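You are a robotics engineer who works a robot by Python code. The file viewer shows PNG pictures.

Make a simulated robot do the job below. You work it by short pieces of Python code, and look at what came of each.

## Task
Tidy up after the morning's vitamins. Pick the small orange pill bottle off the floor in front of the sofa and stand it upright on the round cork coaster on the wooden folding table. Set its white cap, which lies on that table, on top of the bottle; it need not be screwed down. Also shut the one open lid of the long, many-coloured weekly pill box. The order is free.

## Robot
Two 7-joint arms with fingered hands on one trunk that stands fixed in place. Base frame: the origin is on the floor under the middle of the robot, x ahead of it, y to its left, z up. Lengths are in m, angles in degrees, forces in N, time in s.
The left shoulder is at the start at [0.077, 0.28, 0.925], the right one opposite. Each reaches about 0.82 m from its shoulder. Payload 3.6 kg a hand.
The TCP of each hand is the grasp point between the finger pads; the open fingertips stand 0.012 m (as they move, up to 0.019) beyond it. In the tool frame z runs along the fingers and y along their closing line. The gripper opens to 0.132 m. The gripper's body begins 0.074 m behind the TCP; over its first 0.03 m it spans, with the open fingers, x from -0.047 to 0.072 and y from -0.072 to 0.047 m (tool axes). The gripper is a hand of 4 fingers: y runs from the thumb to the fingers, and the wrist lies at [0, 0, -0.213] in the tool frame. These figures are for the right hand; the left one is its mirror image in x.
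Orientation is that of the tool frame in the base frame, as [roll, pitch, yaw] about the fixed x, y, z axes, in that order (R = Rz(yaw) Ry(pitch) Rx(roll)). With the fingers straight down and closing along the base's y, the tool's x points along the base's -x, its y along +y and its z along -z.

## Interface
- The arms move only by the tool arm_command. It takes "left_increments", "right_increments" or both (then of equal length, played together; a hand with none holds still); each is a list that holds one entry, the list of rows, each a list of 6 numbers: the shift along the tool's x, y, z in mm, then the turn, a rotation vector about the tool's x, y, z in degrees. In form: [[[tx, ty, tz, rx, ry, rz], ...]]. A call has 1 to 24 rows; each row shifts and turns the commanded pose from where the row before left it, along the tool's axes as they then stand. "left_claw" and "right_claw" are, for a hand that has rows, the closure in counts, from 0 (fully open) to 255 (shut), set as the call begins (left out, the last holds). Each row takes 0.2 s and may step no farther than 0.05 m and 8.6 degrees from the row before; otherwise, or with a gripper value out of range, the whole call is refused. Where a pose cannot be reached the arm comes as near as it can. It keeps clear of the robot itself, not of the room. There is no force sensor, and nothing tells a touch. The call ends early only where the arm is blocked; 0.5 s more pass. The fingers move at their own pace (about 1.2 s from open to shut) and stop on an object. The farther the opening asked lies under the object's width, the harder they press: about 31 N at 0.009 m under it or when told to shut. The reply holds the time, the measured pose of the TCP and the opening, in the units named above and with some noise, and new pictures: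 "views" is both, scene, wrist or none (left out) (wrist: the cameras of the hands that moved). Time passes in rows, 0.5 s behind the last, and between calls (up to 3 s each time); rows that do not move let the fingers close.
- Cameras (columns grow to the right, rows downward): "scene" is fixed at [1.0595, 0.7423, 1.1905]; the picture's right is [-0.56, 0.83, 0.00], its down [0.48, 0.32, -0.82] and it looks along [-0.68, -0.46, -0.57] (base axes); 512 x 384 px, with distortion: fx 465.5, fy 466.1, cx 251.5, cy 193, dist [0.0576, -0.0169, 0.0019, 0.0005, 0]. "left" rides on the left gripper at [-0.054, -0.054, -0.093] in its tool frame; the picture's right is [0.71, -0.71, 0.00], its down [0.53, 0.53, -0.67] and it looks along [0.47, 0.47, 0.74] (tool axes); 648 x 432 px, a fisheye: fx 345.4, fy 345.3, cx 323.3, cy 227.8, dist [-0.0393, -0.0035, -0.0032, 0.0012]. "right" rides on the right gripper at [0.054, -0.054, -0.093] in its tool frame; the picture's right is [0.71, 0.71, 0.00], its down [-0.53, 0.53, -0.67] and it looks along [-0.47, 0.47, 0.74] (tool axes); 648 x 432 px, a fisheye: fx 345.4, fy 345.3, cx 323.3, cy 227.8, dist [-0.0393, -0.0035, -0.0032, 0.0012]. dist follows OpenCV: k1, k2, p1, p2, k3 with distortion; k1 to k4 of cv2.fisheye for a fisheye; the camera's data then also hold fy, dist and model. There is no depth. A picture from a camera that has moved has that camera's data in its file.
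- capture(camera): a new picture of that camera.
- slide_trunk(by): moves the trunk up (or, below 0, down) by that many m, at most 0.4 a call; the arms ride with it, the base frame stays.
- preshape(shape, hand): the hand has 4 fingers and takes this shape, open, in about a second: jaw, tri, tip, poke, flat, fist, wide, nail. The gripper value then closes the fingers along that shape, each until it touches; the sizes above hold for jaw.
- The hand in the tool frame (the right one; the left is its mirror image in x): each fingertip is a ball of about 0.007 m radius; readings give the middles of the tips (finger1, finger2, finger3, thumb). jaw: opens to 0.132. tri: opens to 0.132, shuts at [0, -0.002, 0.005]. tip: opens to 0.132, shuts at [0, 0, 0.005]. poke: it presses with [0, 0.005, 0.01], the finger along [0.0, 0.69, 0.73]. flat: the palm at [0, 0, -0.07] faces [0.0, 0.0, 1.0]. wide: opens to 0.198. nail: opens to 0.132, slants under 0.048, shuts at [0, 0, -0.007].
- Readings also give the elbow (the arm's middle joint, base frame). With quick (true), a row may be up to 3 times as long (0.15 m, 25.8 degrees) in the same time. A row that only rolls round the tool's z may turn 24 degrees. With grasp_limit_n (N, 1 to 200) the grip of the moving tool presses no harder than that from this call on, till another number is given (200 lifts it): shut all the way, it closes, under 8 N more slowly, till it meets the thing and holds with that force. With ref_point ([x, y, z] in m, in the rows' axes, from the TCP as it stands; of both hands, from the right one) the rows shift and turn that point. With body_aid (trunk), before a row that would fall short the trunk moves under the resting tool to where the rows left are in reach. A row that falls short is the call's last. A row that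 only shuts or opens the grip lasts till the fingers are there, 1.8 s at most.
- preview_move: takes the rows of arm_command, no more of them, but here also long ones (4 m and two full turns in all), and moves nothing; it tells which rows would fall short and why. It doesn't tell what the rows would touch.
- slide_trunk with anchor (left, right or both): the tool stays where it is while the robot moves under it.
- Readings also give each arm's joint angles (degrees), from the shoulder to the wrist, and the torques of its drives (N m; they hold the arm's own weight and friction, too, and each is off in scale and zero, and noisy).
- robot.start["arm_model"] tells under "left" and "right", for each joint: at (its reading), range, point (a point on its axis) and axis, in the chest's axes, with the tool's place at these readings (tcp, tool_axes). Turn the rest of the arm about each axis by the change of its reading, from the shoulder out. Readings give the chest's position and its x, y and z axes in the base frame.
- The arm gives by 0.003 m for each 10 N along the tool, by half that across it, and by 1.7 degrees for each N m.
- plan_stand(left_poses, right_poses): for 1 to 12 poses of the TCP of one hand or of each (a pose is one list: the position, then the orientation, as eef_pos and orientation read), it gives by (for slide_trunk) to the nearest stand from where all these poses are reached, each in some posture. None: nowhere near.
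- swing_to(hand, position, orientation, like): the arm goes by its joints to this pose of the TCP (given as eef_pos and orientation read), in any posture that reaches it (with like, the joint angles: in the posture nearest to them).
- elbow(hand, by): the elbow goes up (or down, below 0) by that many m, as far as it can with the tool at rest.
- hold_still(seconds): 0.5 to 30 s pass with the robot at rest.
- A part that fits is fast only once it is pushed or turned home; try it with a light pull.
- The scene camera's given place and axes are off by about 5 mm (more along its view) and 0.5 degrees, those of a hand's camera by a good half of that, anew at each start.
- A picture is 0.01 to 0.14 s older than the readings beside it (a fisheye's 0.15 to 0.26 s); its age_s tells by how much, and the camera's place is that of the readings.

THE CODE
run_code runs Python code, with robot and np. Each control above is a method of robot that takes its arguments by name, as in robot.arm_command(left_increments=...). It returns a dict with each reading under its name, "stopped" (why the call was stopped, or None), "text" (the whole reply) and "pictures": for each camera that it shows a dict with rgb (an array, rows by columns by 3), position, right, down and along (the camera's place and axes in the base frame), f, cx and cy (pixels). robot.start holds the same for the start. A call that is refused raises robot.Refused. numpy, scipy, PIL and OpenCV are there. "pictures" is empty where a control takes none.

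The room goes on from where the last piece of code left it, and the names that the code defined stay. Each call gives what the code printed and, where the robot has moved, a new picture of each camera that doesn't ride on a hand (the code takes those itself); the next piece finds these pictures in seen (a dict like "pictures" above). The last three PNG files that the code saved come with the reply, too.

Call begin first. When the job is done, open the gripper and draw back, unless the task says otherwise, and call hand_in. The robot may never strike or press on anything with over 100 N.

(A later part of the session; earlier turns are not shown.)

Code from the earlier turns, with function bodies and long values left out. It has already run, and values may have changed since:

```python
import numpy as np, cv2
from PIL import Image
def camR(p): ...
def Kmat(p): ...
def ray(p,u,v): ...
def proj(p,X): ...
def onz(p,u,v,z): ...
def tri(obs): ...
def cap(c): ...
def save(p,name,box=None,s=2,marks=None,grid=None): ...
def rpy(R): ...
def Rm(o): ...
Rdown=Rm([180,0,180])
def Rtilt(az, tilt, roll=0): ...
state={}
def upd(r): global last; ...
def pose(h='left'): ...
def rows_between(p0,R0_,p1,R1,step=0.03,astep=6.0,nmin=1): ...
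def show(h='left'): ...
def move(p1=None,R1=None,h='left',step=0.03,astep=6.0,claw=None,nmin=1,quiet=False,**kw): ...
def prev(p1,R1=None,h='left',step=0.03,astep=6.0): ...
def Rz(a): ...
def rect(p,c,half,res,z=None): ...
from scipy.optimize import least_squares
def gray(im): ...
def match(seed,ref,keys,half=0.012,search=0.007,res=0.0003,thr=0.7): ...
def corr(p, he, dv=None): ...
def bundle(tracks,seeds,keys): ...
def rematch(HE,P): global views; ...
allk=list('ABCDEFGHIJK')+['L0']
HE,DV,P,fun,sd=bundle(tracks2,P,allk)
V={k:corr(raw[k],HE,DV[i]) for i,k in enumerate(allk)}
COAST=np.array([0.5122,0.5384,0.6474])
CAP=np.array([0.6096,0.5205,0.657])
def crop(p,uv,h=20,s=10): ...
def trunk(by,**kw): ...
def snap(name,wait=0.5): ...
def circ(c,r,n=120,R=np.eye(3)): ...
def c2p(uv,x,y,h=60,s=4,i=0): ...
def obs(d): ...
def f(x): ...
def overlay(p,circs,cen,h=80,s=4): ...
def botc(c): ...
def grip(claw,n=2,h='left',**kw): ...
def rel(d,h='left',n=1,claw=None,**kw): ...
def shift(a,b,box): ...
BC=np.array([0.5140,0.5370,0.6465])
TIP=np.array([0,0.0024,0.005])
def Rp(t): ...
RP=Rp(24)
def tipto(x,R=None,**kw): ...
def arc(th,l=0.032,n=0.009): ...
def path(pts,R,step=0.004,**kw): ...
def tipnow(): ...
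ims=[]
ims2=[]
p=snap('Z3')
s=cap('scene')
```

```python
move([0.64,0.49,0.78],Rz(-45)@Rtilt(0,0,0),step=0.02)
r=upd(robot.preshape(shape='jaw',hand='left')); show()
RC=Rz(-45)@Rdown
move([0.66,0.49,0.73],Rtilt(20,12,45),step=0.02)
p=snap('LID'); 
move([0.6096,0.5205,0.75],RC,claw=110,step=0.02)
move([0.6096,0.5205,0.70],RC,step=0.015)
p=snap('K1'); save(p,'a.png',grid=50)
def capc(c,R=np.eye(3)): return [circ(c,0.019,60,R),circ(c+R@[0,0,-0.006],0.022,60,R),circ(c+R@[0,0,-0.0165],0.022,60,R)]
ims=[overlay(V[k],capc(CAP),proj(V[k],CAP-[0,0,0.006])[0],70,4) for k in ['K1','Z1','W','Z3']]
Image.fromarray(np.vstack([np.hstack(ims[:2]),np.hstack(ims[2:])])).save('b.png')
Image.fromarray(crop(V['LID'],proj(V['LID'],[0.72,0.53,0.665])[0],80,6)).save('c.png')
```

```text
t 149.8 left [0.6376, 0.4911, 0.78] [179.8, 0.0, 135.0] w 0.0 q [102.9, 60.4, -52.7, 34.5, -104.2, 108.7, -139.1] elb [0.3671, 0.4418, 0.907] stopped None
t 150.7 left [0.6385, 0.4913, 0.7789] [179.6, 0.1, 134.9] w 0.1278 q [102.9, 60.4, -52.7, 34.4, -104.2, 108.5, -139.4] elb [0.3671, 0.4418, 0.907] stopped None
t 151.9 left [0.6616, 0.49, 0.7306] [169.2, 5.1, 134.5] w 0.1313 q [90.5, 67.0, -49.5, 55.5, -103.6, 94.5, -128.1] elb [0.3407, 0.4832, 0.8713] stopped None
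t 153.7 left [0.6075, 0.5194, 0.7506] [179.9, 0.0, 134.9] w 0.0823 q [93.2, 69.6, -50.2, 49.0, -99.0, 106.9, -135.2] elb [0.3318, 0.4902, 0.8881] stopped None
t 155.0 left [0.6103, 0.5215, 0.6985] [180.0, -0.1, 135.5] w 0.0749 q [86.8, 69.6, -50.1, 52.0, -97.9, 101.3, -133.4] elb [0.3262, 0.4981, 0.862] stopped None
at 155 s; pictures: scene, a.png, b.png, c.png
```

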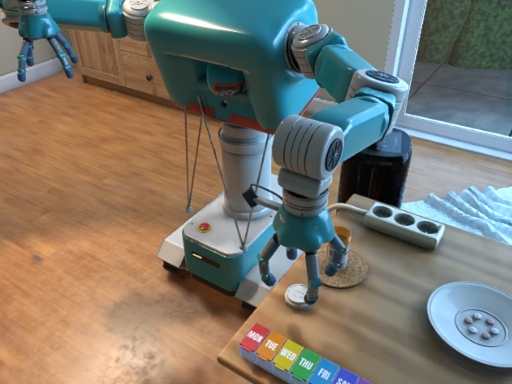

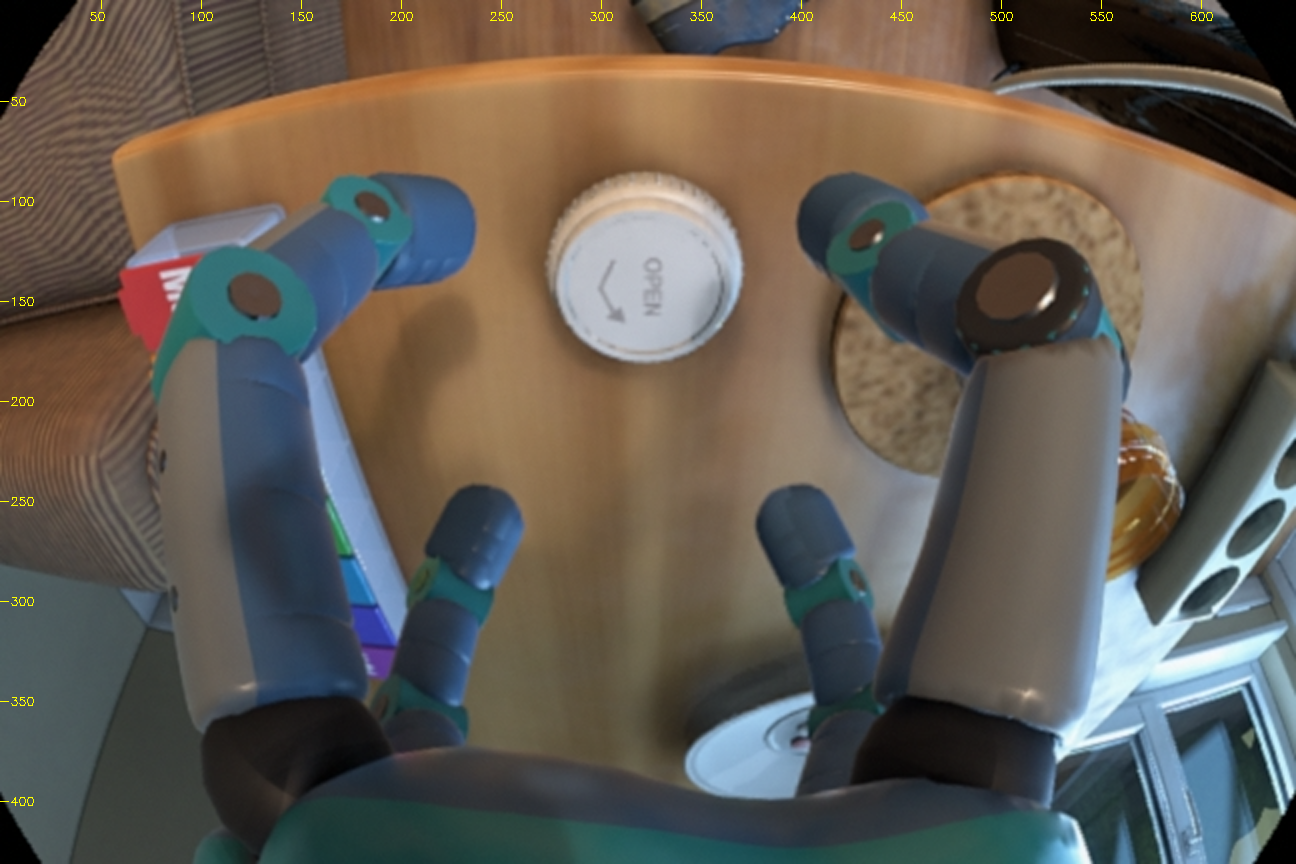

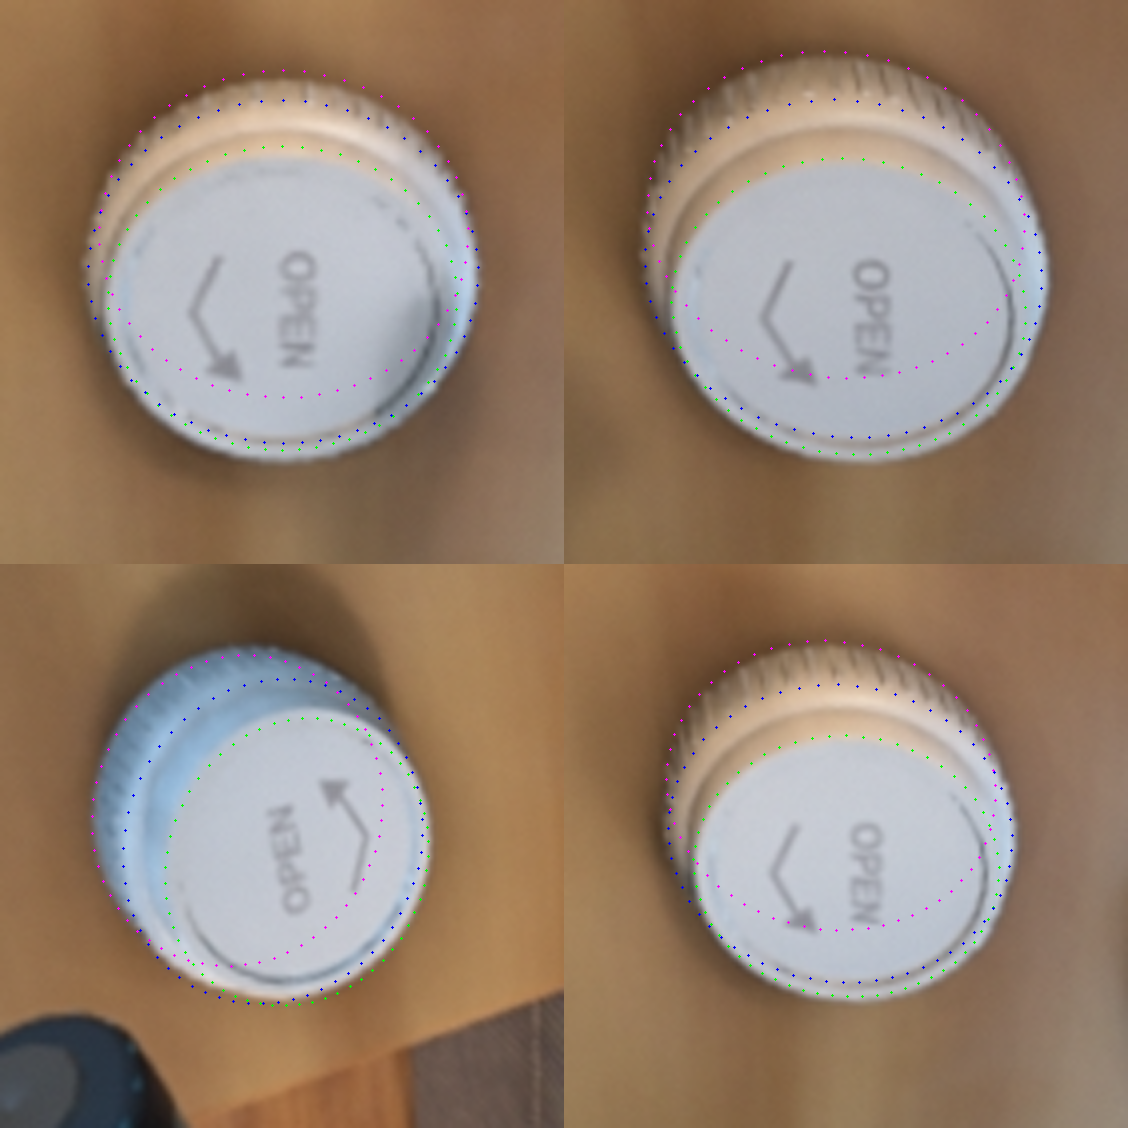

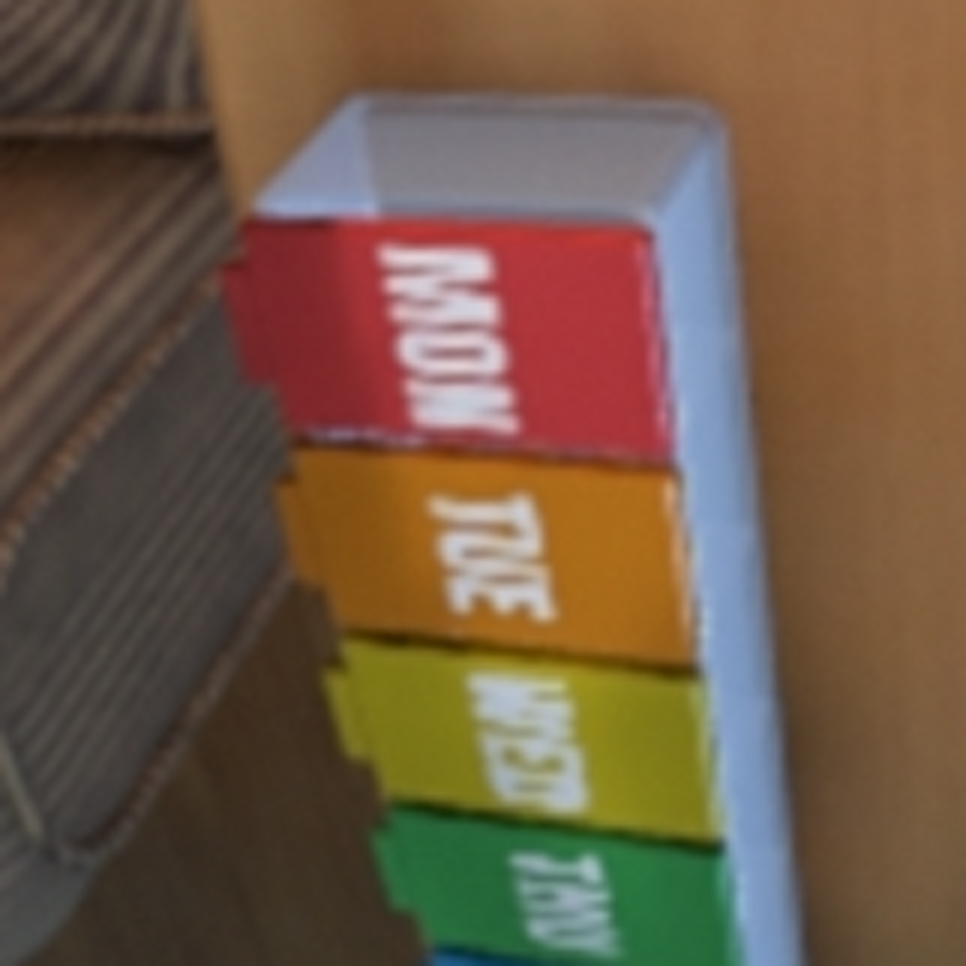

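```python
CAP=np.array([0.6098,0.5215,0.657])
move([0.6098,0.5215,0.675],RC,claw=130,step=0.008)
move([0.6098,0.5215,0.659],RC,step=0.005)
print(state['left_joint torques'],state['left_fingertips'])
for i in range(5):
    p0,_=pose()
    if p0[2]<0.6525: break
    rel([0,0,-0.0015]); print('   ',[t[2] for t in state['left_fingertips']])
p=snap('K2'); save(p,'a.png',grid=50,marks=np.vstack([proj(p,C) for C in capc(CAP)]))
s=cap('scene'); save(s,'b.png',(250,240,360,330),8,grid=10)
```

```text
t 156.5 left [0.6107, 0.5212, 0.6733] [-180.0, -0.1, 134.9] w 0.0648 q [83.9, 69.4, -50.1, 53.2, -97.5, 98.7, -133.3] elb [0.3245, 0.4984, 0.8488] stopped None
t 157.4 left [0.6102, 0.5215, 0.6609] [-180.0, -0.1, 134.9] w 0.0648 q [82.2, 69.3, -50.1, 53.9, -97.3, 97.1, -132.9] elb [0.3198, 0.5038, 0.8425] stopped None
[13.62, 8.23, 4.57, 1.17, 0.09, -0.02, -0.01] [[-0.0389, -0.0003, 0.0051], [0.0002, 0.0397, 0.0048], [0.039, -0.0002, 0.0052], [-0.0001, -0.0395, 0.0043]]
[0.6089, 0.521, 0.6594] [-180.0, -0.1, 134.9] 0.0648 [12.94, 7.94, 4.53, 1.29, 0.07, -0.12, 0.0] None
    [0.0051, 0.0048, 0.0052, 0.0043]
[0.6079, 0.5215, 0.6583] [-180.0, -0.1, 134.9] 0.0648 [13.98, 7.51, 4.29, 0.66, -0.03, 0.09, -0.05] None
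    [0.0051, 0.0048, 0.0052, 0.0043]
[0.6091, 0.5216, 0.6572] [-180.0, -0.1, 134.9] 0.0648 [13.18, 7.44, 4.31, 0.34, 0.02, -0.06, -0.05] None
    [0.0051, 0.0048, 0.0052, 0.0043]
[0.6089, 0.5212, 0.6542] [-180.0, -0.1, 134.9] 0.0648 [13.08, 7.47, 4.28, 1.0, 0.03, -0.06, -0.04] None
    [0.0051, 0.0048, 0.0052, 0.0043]
[0.6086, 0.5209, 0.6542] [-180.0, -0.1, 134.9] 0.0648 [13.87, 7.49, 4.02, 0.83, -0.06, 0.07, -0.04] None
    [0.0051, 0.0062, 0.0052, 0.0043]
at 161 s; pictures: scene, a.png, b.png
```

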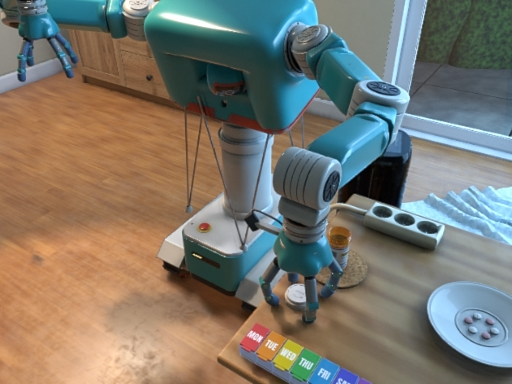

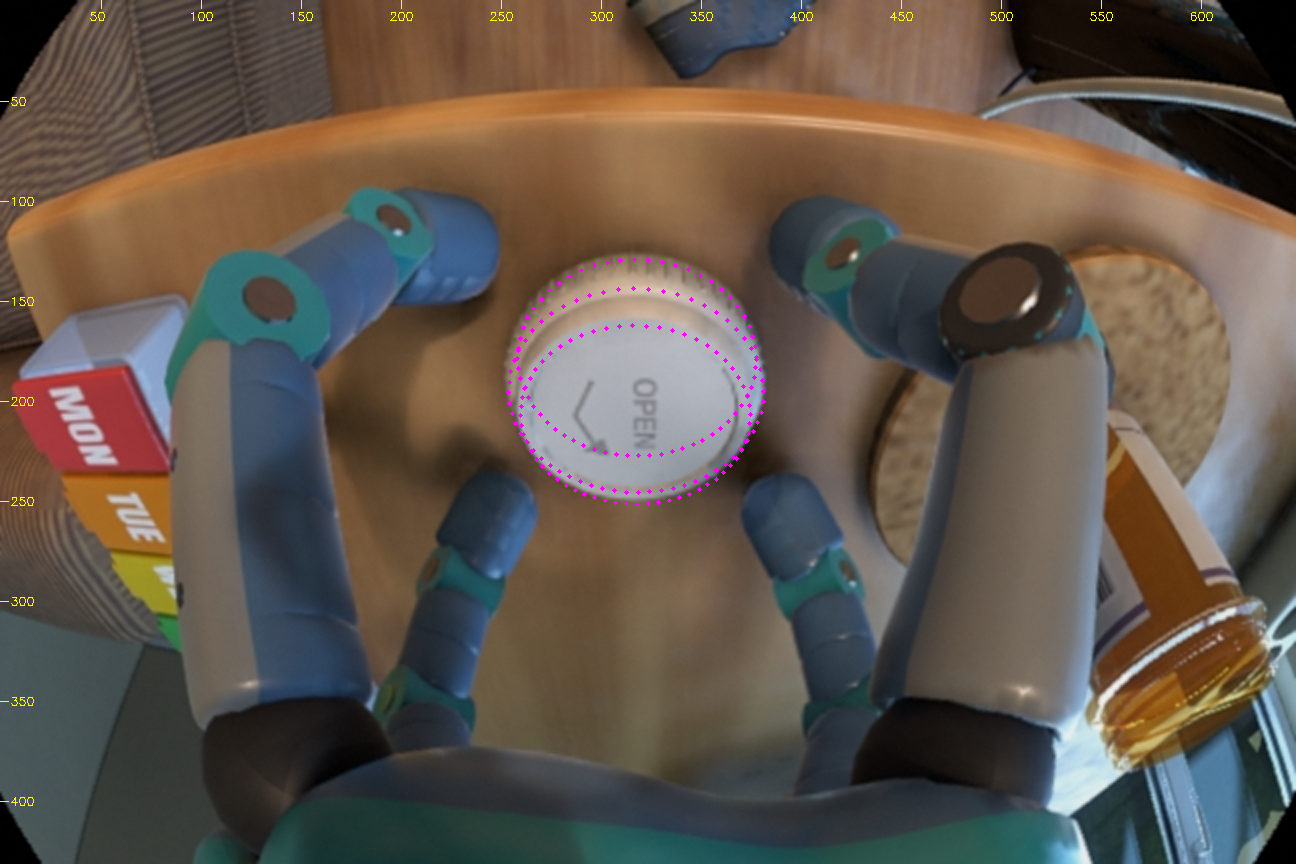

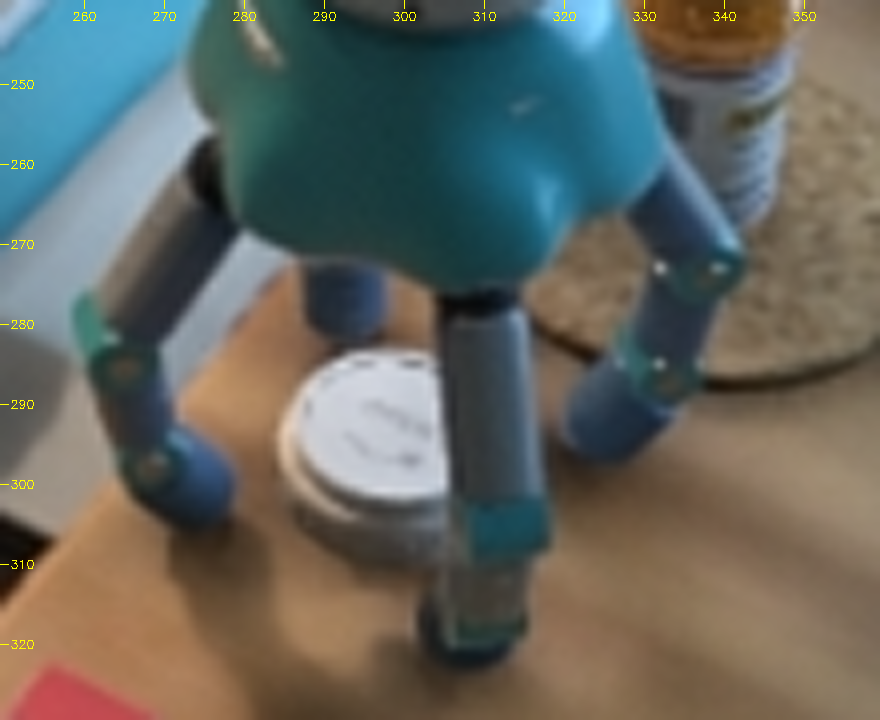

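```python
for i in range(3):
    rel([0.0003,0,-0.001]); print('   ',state['left_fingertips'])
    if state['left_joint torques'][0]<12.3: break
```

```text
[0.6089, 0.5204, 0.654] [-180.0, -0.1, 134.9] 0.0648 [12.71, 8.2, 4.45, 1.18, 0.12, -0.02, 0.01] None
    [[-0.0389, -0.0003, 0.0051], [0.0004, 0.0389, 0.0048], [0.039, -0.0002, 0.0052], [-0.0001, -0.0395, 0.0043]]
[0.6089, 0.5218, 0.6519] [179.9, -0.1, 134.9] 0.0648 [12.93, 6.45, 3.88, 0.48, 0.18, -0.08, -0.03] None
    [[-0.0389, -0.0003, 0.0051], [0.0004, 0.0389, 0.0048], [0.039, -0.0002, 0.0052], [-0.0001, -0.0395, 0.0043]]
[0.6099, 0.5233, 0.6523] [179.8, -0.1, 135.0] 0.0648 [11.83, 7.18, 3.84, 1.22, 0.34, -0.19, -0.02] None
    [[-0.0389, -0.0003, 0.0051], [0.0005, 0.0377, 0.0052], [0.039, -0.0002, 0.0052], [-0.0001, -0.0395, 0.0043]]
at 163 s; pictures: scene
```

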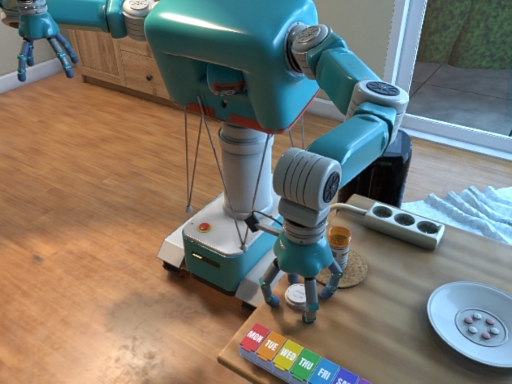

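```python
rel([0,-0.0005,0.003])
grip(160,n=3,grasp_limit_n=5)
p=snap('K3')
grip(255,n=6,grasp_limit_n=5)
grip(255,n=2)
p=snap('K4'); save(p,'a.png',grid=50,marks=np.vstack([proj(p,C) for C in capc(CAP)]))
s=cap('scene'); save(s,'b.png',(250,240,360,330),8,grid=10)
```

```text
[0.6094, 0.5209, 0.6541] [180.0, -0.1, 134.8] 0.0649 [13.91, 7.97, 4.47, 0.54, 0.11, 0.11, -0.09] None
t 164.6 left [0.6095, 0.521, 0.6544] [180.0, -0.1, 134.8] w 0.0469 q [81.6, 69.1, -50.2, 53.8, -97.3, 96.4, -133.0] elb [0.3222, 0.5012, 0.8392] stopped None
[[-0.0311, -0.0001, 0.0052], [0.0005, 0.0309, 0.0062], [0.0316, 0.0006, 0.0051], [0.0, -0.0301, 0.0058]]
t 166.7 left [0.611, 0.521, 0.6526] [180.0, -0.1, 134.8] w 0.0376 q [81.7, 68.9, -50.3, 53.5, -97.4, 96.3, -133.1] elb [0.3222, 0.5012, 0.8392] stopped None
[[-0.026, 0.0, 0.0048], [0.0, 0.0273, 0.005], [0.0265, -0.0002, 0.0048], [0.0, -0.0252, 0.0066]]
t 167.2 left [0.611, 0.521, 0.6526] [180.0, -0.1, 134.8] w 0.0376 q [81.7, 68.9, -50.3, 53.5, -97.4, 96.3, -133.1] elb [0.3222, 0.5012, 0.8392] stopped None
[[-0.026, 0.0, 0.0048], [0.0, 0.0273, 0.005], [0.0265, -0.0002, 0.0048], [0.0, -0.0252, 0.0066]]
at 168 s; pictures: scene, a.png, b.png
```

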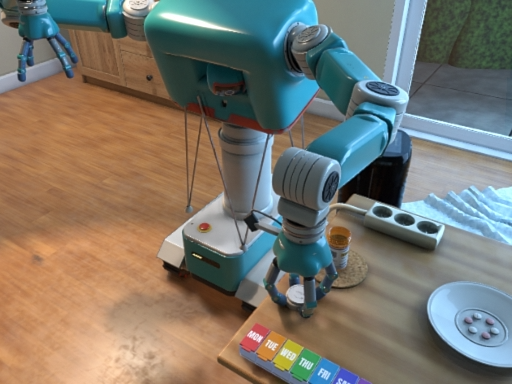

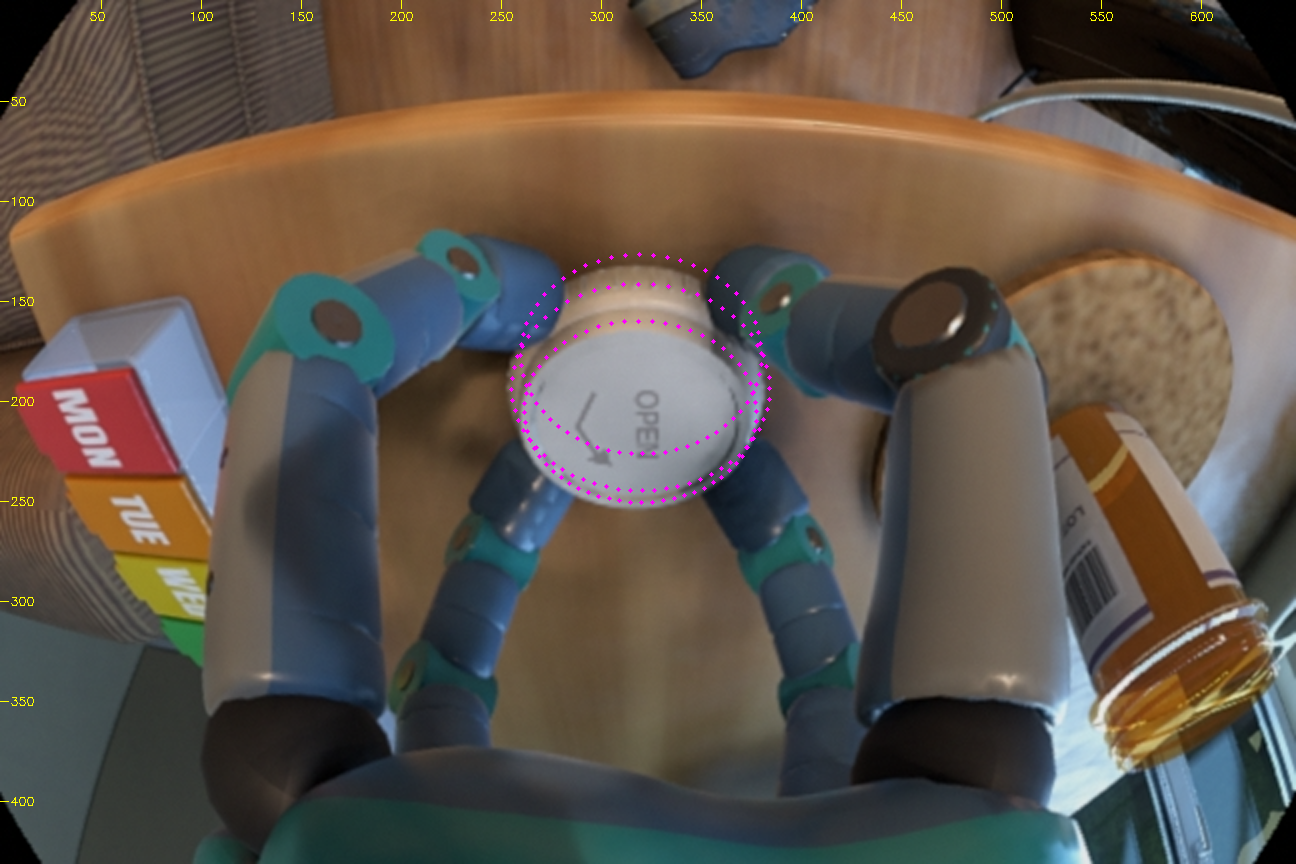

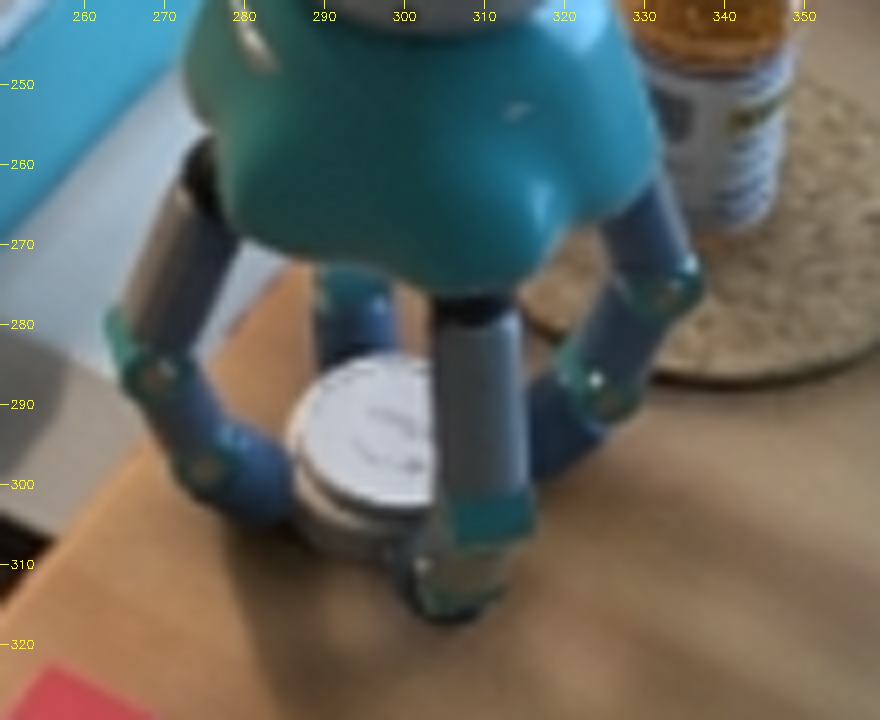

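```python
CAPZ=0.6535
rel([0,0,0.012],n=4)
p=snap('K5'); print(shift(V['K4'],p,(280,185,340,240)),state['left_fingertips'])
rel([0,0,0.088],n=8)
p=snap('K6'); print(shift(V['K4'],p,(280,185,340,240)),state['left_fingertips'])
save(p,'a.png',grid=50)
s=cap('scene'); save(s,'b.png',(260,190,380,320),7,grid=10)
```

```text
[0.6099, 0.5216, 0.666] [180.0, -0.1, 134.8] 0.0376 [13.69, 7.87, 4.43, 0.45, 0.03, -0.01, -0.1] None
(0.0, 0.01, 0.99) [[-0.026, 0.0, 0.0048], [0.0, 0.0273, 0.005], [0.0265, -0.0002, 0.0048], [0.0, -0.0252, 0.0066]]
[0.6106, 0.5212, 0.7549] [-179.9, -0.1, 134.8] 0.0376 [13.99, 5.56, 3.42, 0.79, -0.05, 0.08, -0.08] None
(-0.02, 0.02, 0.98) [[-0.026, 0.0, 0.0048], [0.0, 0.0273, 0.005], [0.0265, -0.0002, 0.0048], [0.0, -0.0252, 0.0066]]
at 172 s; pictures: scene, a.png, b.png
```

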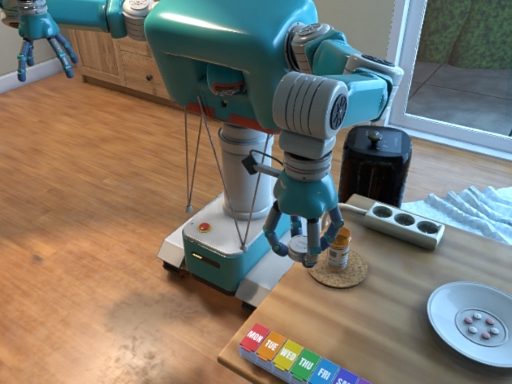

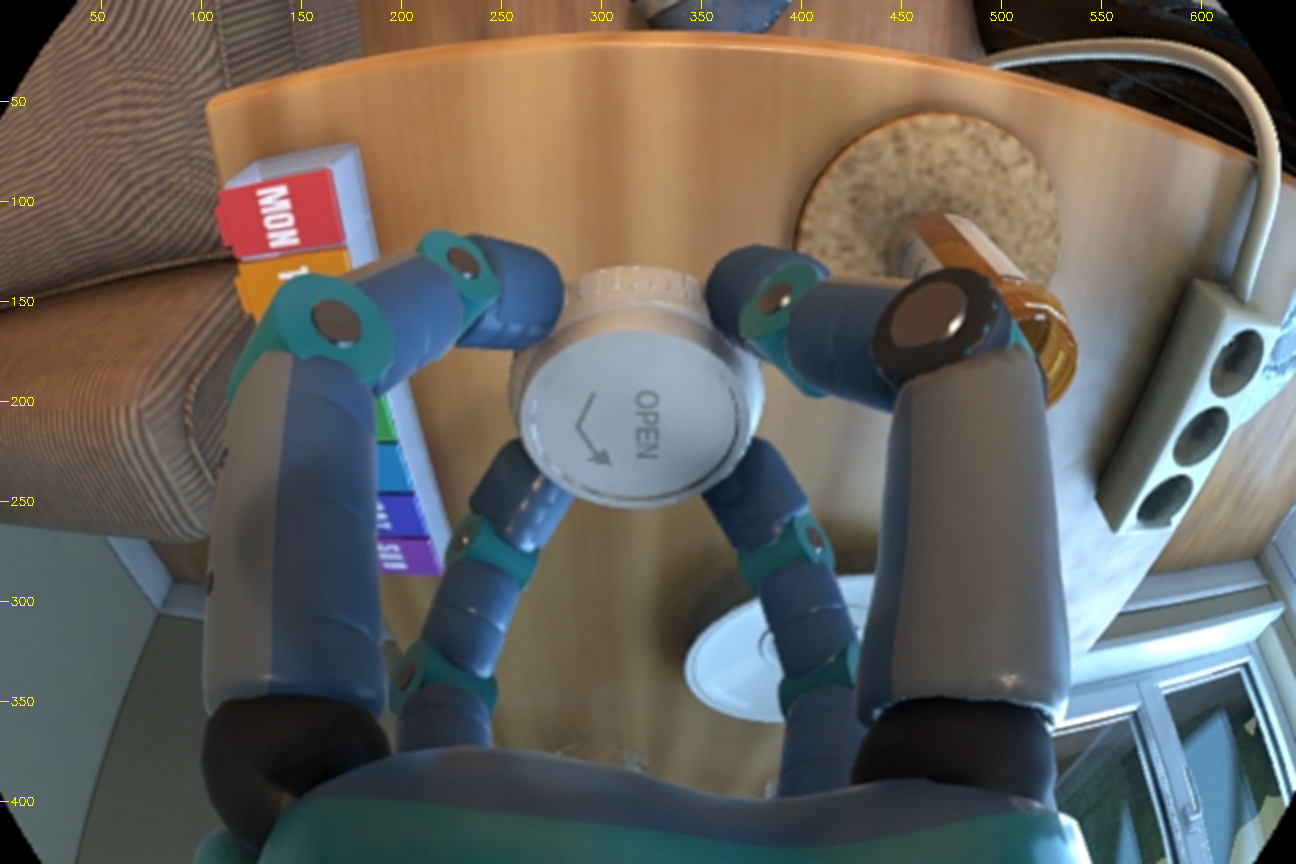

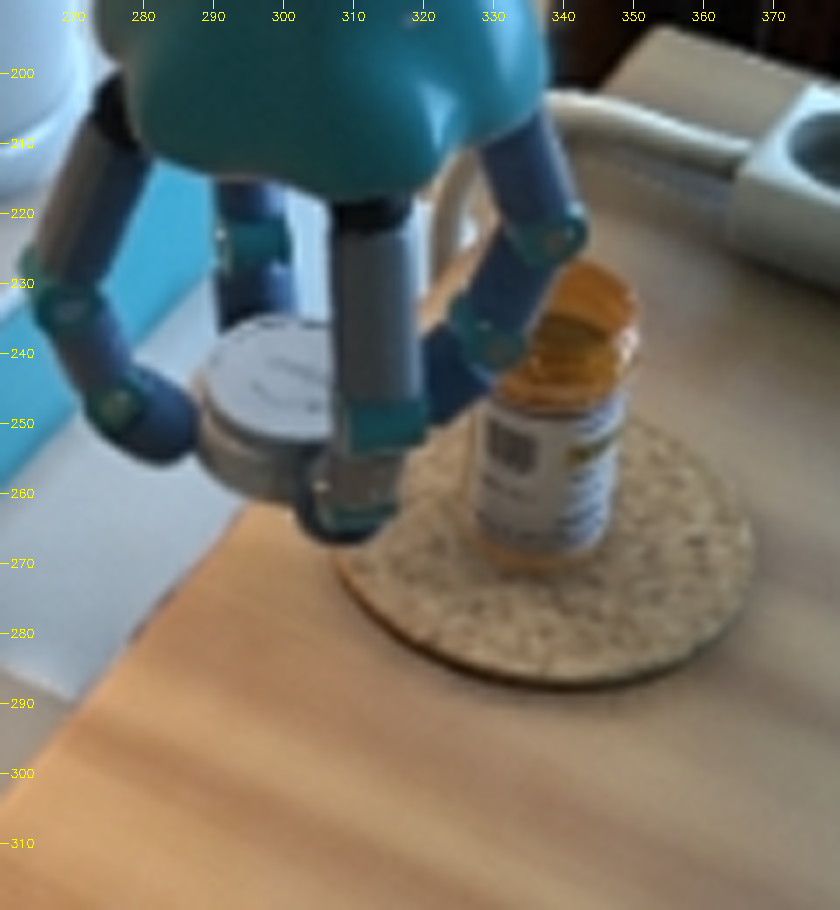

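```python
def toolcam(p):
    # camera expressed in the tool frame (nominal mount + calibration), free of reading noise
    q=dict(p); q['position']=np.array([-0.054,-0.054,-0.093])
    al=np.array([0.47,0.47,0.74]); 
    t,R=p['tcp']
    q['position']=R.T@(p['position']-t)
    for k in('right','down','along'): q[k]=R.T@p[k]
    return q
tcs=[toolcam(V[k]) for k in V if 'tcp' in V[k] and k not in allk]
TC={k:np.mean([q[k] for q in tcs],axis=0) for k in('position','right','down','along')}
print(TC,np.std([q['position'] for q in tcs],axis=0))
def tc(p): q=dict(p); q.update(TC); return q
q=tc(V['K6'])
Rflip=np.diag([1,-1,-1.])
for c in [np.array([0.0003,0.001,-0.0035])]:
    im1=overlay(q,capc(c,Rflip),(318,195),80,6)
Image.fromarray(im1).save('a.png')
CT=np.array([0.0003,0.001,0])
T=BC-RC@CT
move([T[0],T[1],0.755],RC,step=0.012)
move([T[0],T[1],0.741],RC,step=0.006)
p=snap('H1'); Image.fromarray(overlay(p,botc(BC),(318,165),100,5)).save('b.png')
s=cap('scene'); save(s,'c.png',(290,180,390,290),8,grid=10)
```

```text
{'position': array([-0.0492, -0.0527, -0.0913]), 'right': array([ 0.7107, -0.7035,  0.0031]), 'down': array([ 0.5234,  0.5259, -0.6704]), 'along': array([0.47  , 0.4781, 0.742 ])} [0.0009 0.0007 0.001 ]
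t 174.3 left [0.5137, 0.536, 0.7545] [180.0, -0.1, 134.8] w 0.0376 q [78.0, 90.7, -44.4, 79.7, -84.5, 104.2, -124.3] elb [0.2342, 0.5589, 0.8955] stopped None
t 175.4 left [0.5125, 0.5341, 0.74] [-179.9, 0.3, 135.5] w 0.0376 q [75.8, 91.1, -44.5, 80.5, -83.8, 101.8, -123.8] elb [0.2291, 0.5616, 0.8955] stopped None
at 176 s; pictures: scene, a.png, b.png, c.png
```

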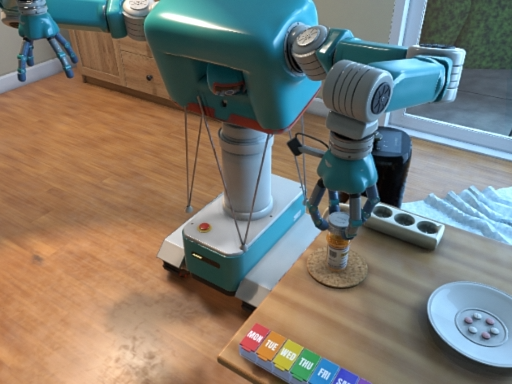

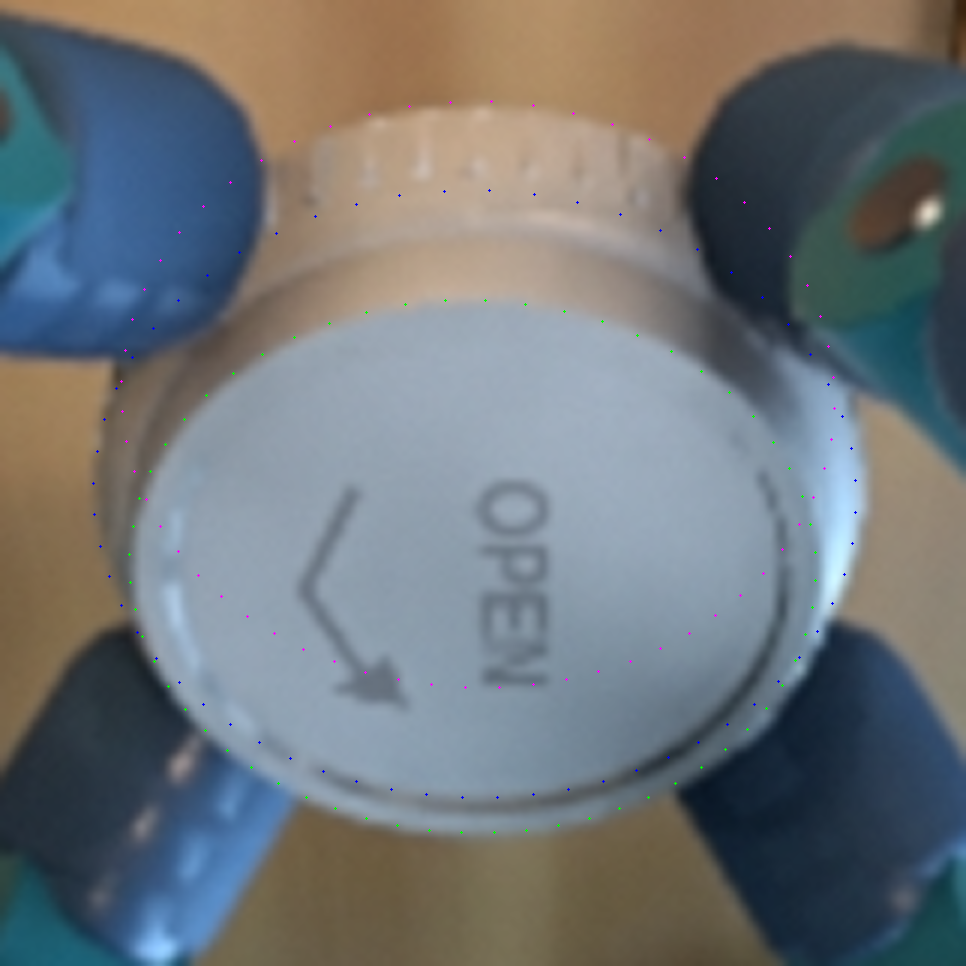

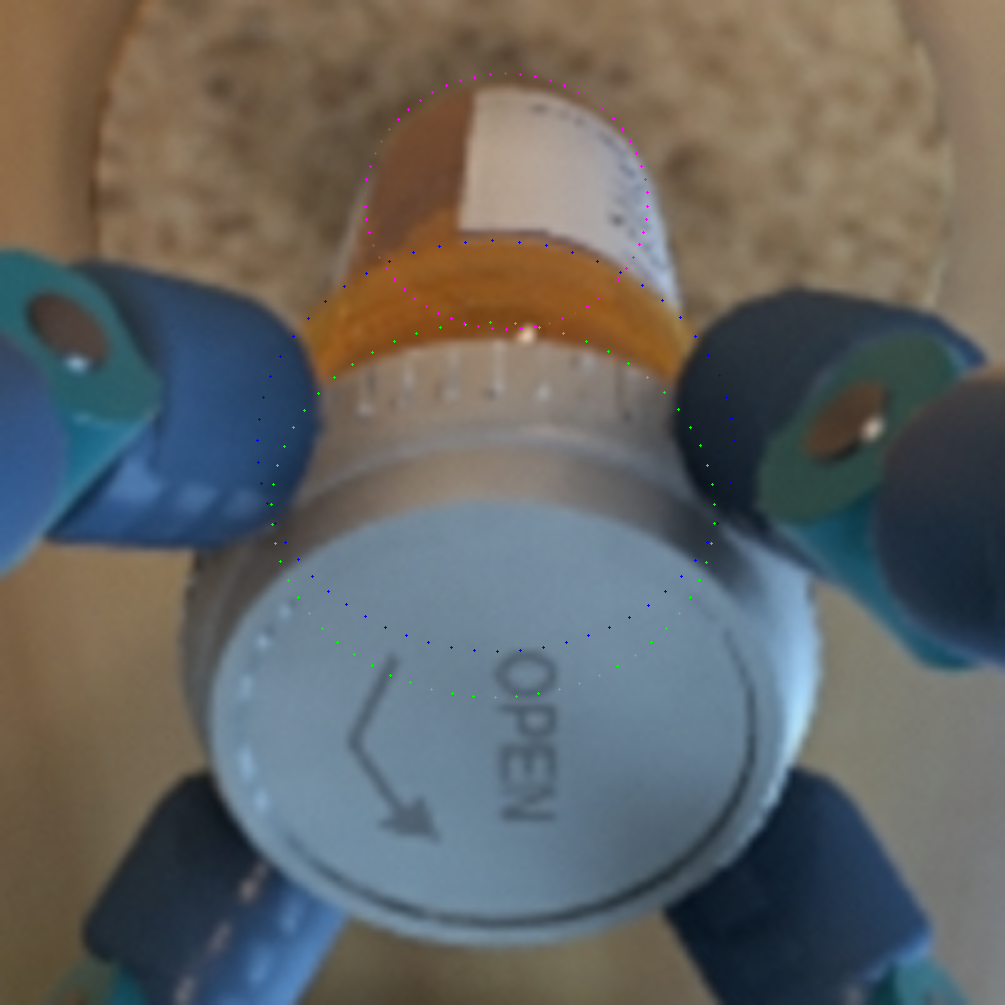

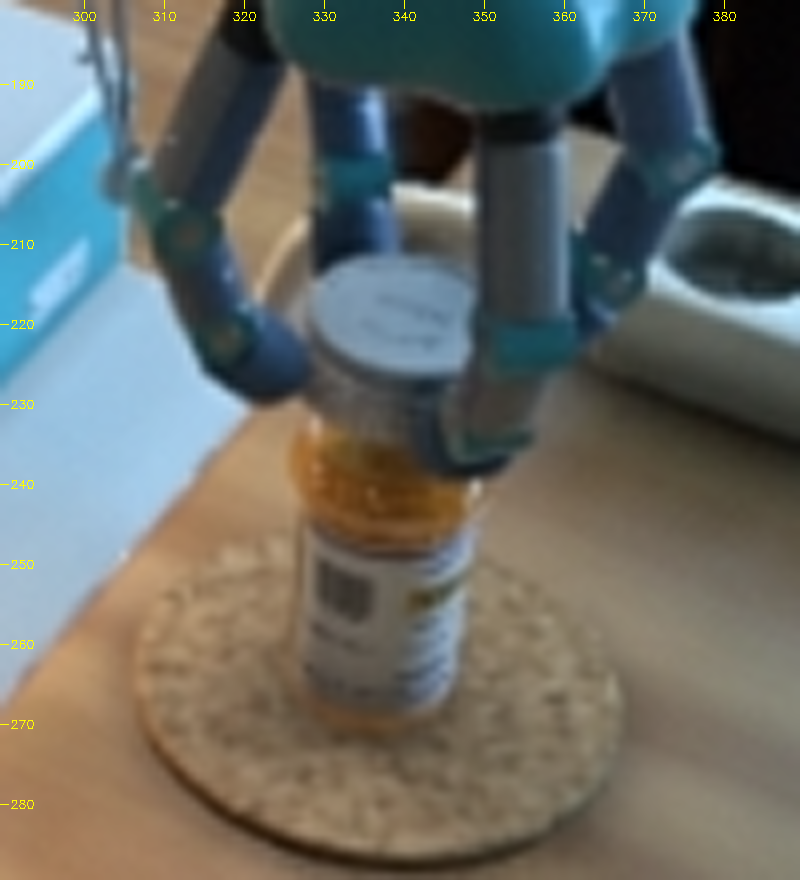

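```python
ZC=P[4,2]
def refine(p,bottle=True,verbose=True):
    q=dict(p)
    for it in range(2):
        res=0.0003; half=0.007; search=0.004 if it==0 else 0.0015; m=int(round(search/res))
        X=[];U=[]
        for gx in np.arange(-0.042,0.043,0.007):
            for gy in np.arange(-0.042,0.043,0.007):
                if np.hypot(gx,gy)>0.041: continue
                sd_=[COAST[0]+gx,COAST[1]+gy,ZC]
                key=(round(gx,4),round(gy,4),it)
                if key not in TEMPL:
                    TEMPL[key]=np.mean([gray(rect(V[k],sd_,half+search,res)) for k in 'DEFH'[:3]],axis=0)[m:-m,m:-m]
                I=gray(rect(q,sd_,half+search,res))
                s=cv2.matchTemplate(I,TEMPL[key],cv2.TM_CCOEFF_NORMED); _,mx,_,(x,y)=cv2.minMaxLoc(s)
                if mx<0.8 or x in(0,s.shape[1]-1) or y in(0,s.shape[0]-1): continue
                dx=0.5*(s[y,x-1]-s[y,x+1])/(s[y,x-1]-2*s[y,x]+s[y,x+1]); dy=0.5*(s[y-1,x]-s[y+1,x])/(s[y-1,x]-2*s[y,x]+s[y+1,x])
                X.append(sd_); U.append(proj(q,np.array(sd_)+[(x+dx-m)*res,-(y+dy-m)*res,0])[0])
        X=np.array(X);U=np.array(U)
        def f(d): return np.r_[((proj(corr(p,np.zeros(6),d),X)-U)/0.25).ravel(),d[:3]/0.0008,d[3:]/np.radians(0.1)]
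        s=least_squares(f,np.zeros(6),loss='soft_l1',x_scale=0.001); q=corr(p,np.zeros(6),s.x)
    if verbose: print(len(X),s.x[:3]*1000,np.degrees(s.x[3:]),'rms',np.sqrt(np.mean(s.fun**2)).round(2))
    return q
TEMPL={}
Q={k:refine(V[k]) for k in ['Y1','Y2','Y3','Y4','H1']}
def side(p,c,z0,z1,half=0.03,res=0.0002):
    # picture mapped on the vertical plane through c that faces the camera
    d=np.array(c[:2])-p['position'][:2]; d/=np.linalg.norm(d); r=np.array([d[1],-d[0],0])
    a=np.arange(-half,half+1e-9,res); z=np.arange(z1,z0,-res); A,Z=np.meshgrid(a,z)
    Pt=np.c_[c[0]+A.ravel()*r[0],c[1]+A.ravel()*r[1],Z.ravel()]
    uv=proj(p,Pt).astype(np.float32)
    return cv2.remap(p['rgb'],uv[:,0].reshape(A.shape),uv[:,1].reshape(A.shape),cv2.INTER_CUBIC),r
ims=[overlay(Q[k],botc(BC),proj(Q[k],BC+[0,0,0.05])[0],70,4) for k in ['Y1','Y2','Y3','Y4']]
Image.fromarray(np.vstack([np.hstack(ims[:2]),np.hstack(ims[2:])])).save('a.png')
def capworld(q):
    Rw=camR(q)@camR(TC).T; tw=q['position']-Rw@TC['position']; return tw+Rw@np.array([0.0003,0.001,0.013]),Rw
c,Rw=capworld(Q['H1']); print('cap bottom centre',c,rpy(Rw),'offset to bottle',(BC-c)[:2]*1000)
Image.fromarray(overlay(Q['H1'],botc(BC),(318,165),100,5)).save('b.png')
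```

```text
49 [0.229  0.0399 0.2069] [ 0.0457 -0.0693 -0.0039] rms 0.39
50 [-0.3198 -0.5015  0.1345] [-0.0301 -0.0418 -0.1182] rms 0.35
50 [-0.8466  0.5801 -1.805 ] [-0.0194  0.0523  0.0221] rms 0.39
49 [-1.1651  0.3305  0.4311] [0.0409 0.0386 0.0328] rms 0.31
39 [-0.7069 -0.1642 -0.328 ] [-0.0041  0.0238  0.0685] rms 0.25
cap bottom centre [0.5126 0.537  0.7271] [-179.7857    0.2418  135.3881] offset to bottle [1.4335 0.0129]
at 176 s; pictures: a.png, b.png
```

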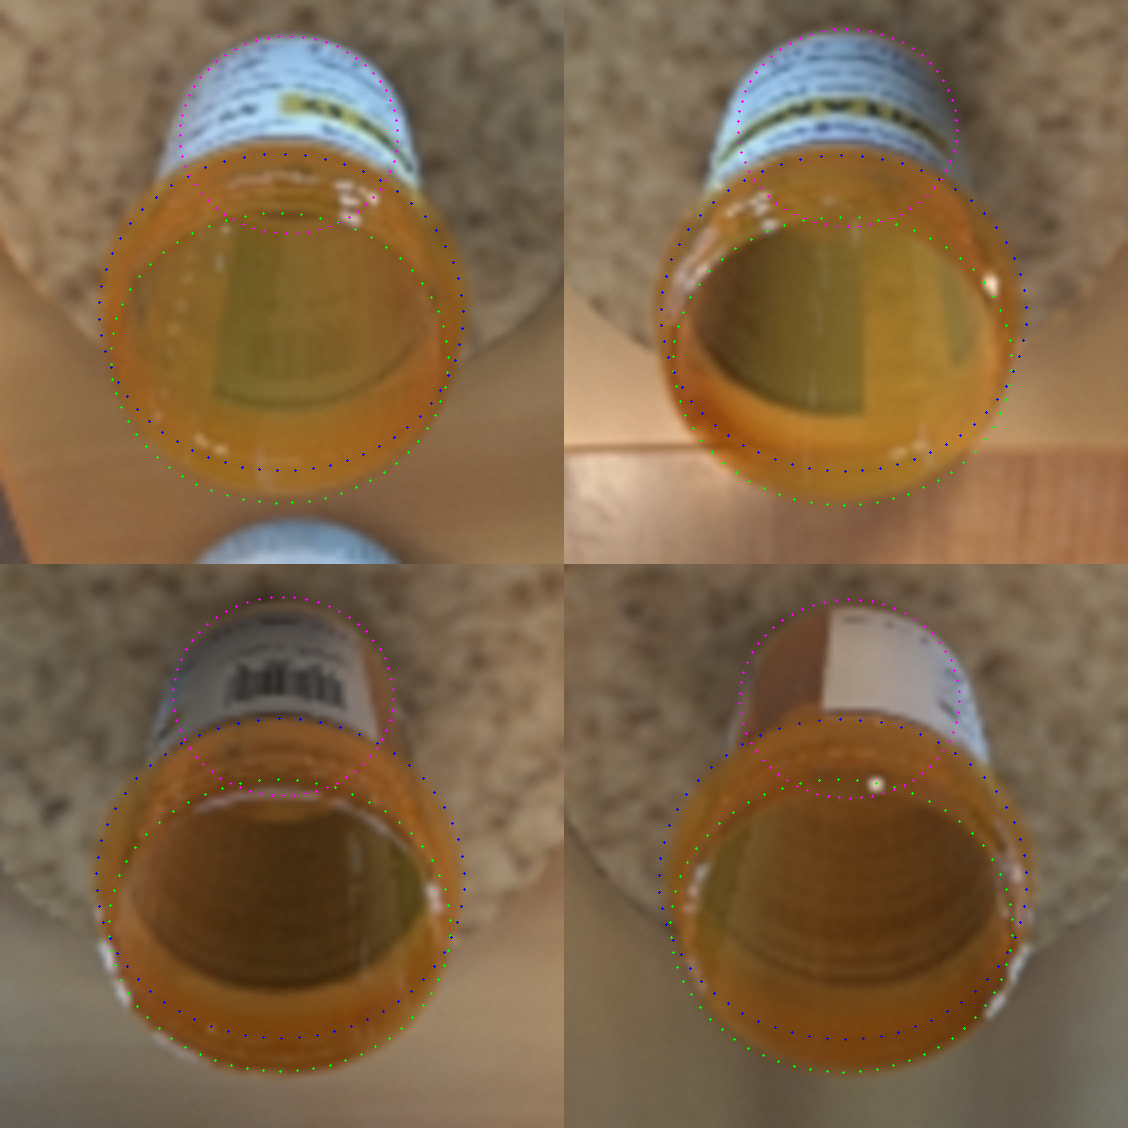

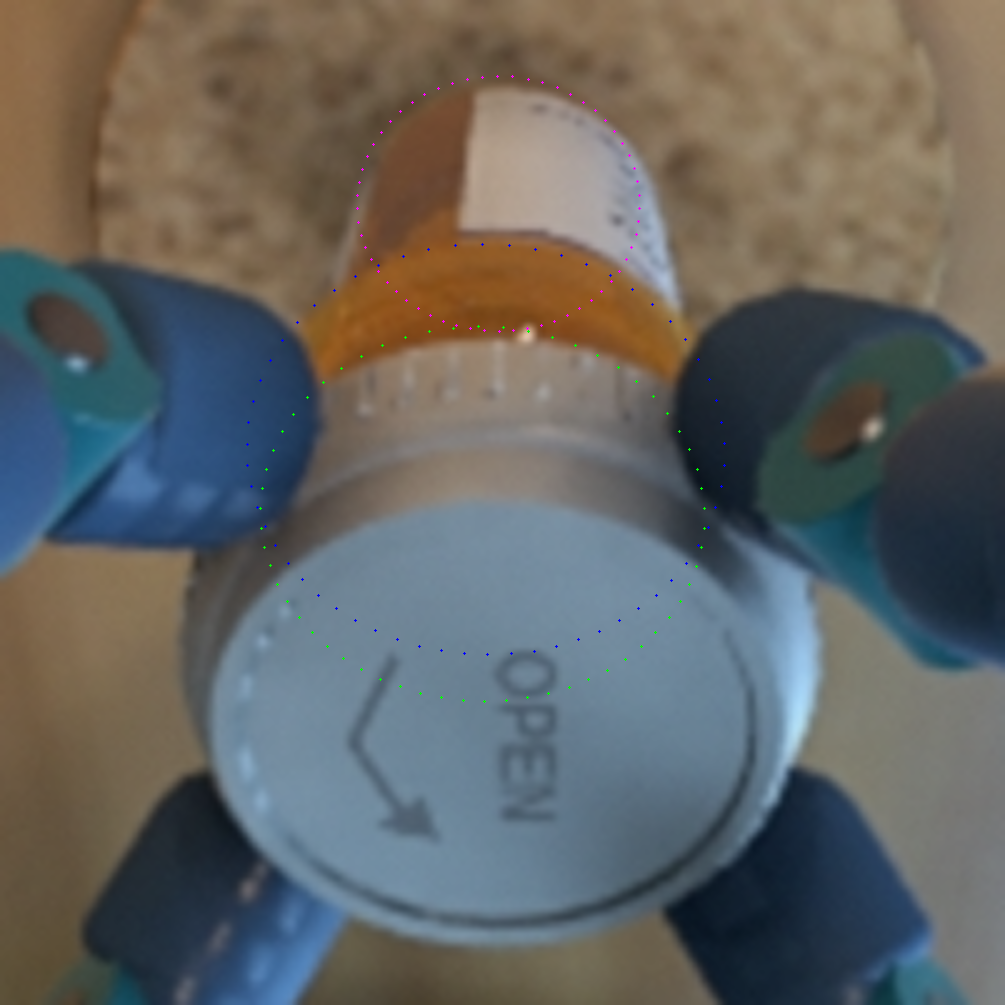

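```python
BC=np.array([0.5132,0.5373,0.6465])
def meas(nm):
    p=snap(nm); q=refine(p,verbose=False); Q[nm]=q; c,Rw=capworld(q)
    print(nm,'cap bottom',c,'need mm',(BC-c)[:2]*1000,'cap in hand',shift(V['K6'],p,(280,185,340,240)),state['left_fingertips'])
    return c,q
rel([0.0007,0.0003,-0.008],n=3)
c,q=meas('H2')
Image.fromarray(overlay(q,botc(BC),(318,165),100,5)).save('b.png')
s=cap('scene'); save(s,'c.png',(290,180,390,290),8,grid=10)
```

```text
[0.5121, 0.5363, 0.7326] [-179.9, 0.3, 135.5] 0.0372 [10.15, 8.9, 5.42, -0.21, 0.08, 0.0, -0.01] None
H2 cap bottom [0.513  0.5371 0.7193] need mm [0.1871 0.1607] cap in hand (-0.96, -0.42, 0.92) [[-0.026, 0.0, 0.0048], [-0.0003, 0.027, 0.0058], [0.0265, -0.0002, 0.0048], [0.0, -0.0252, 0.0066]]
at 177 s; pictures: scene, b.png, c.png
```

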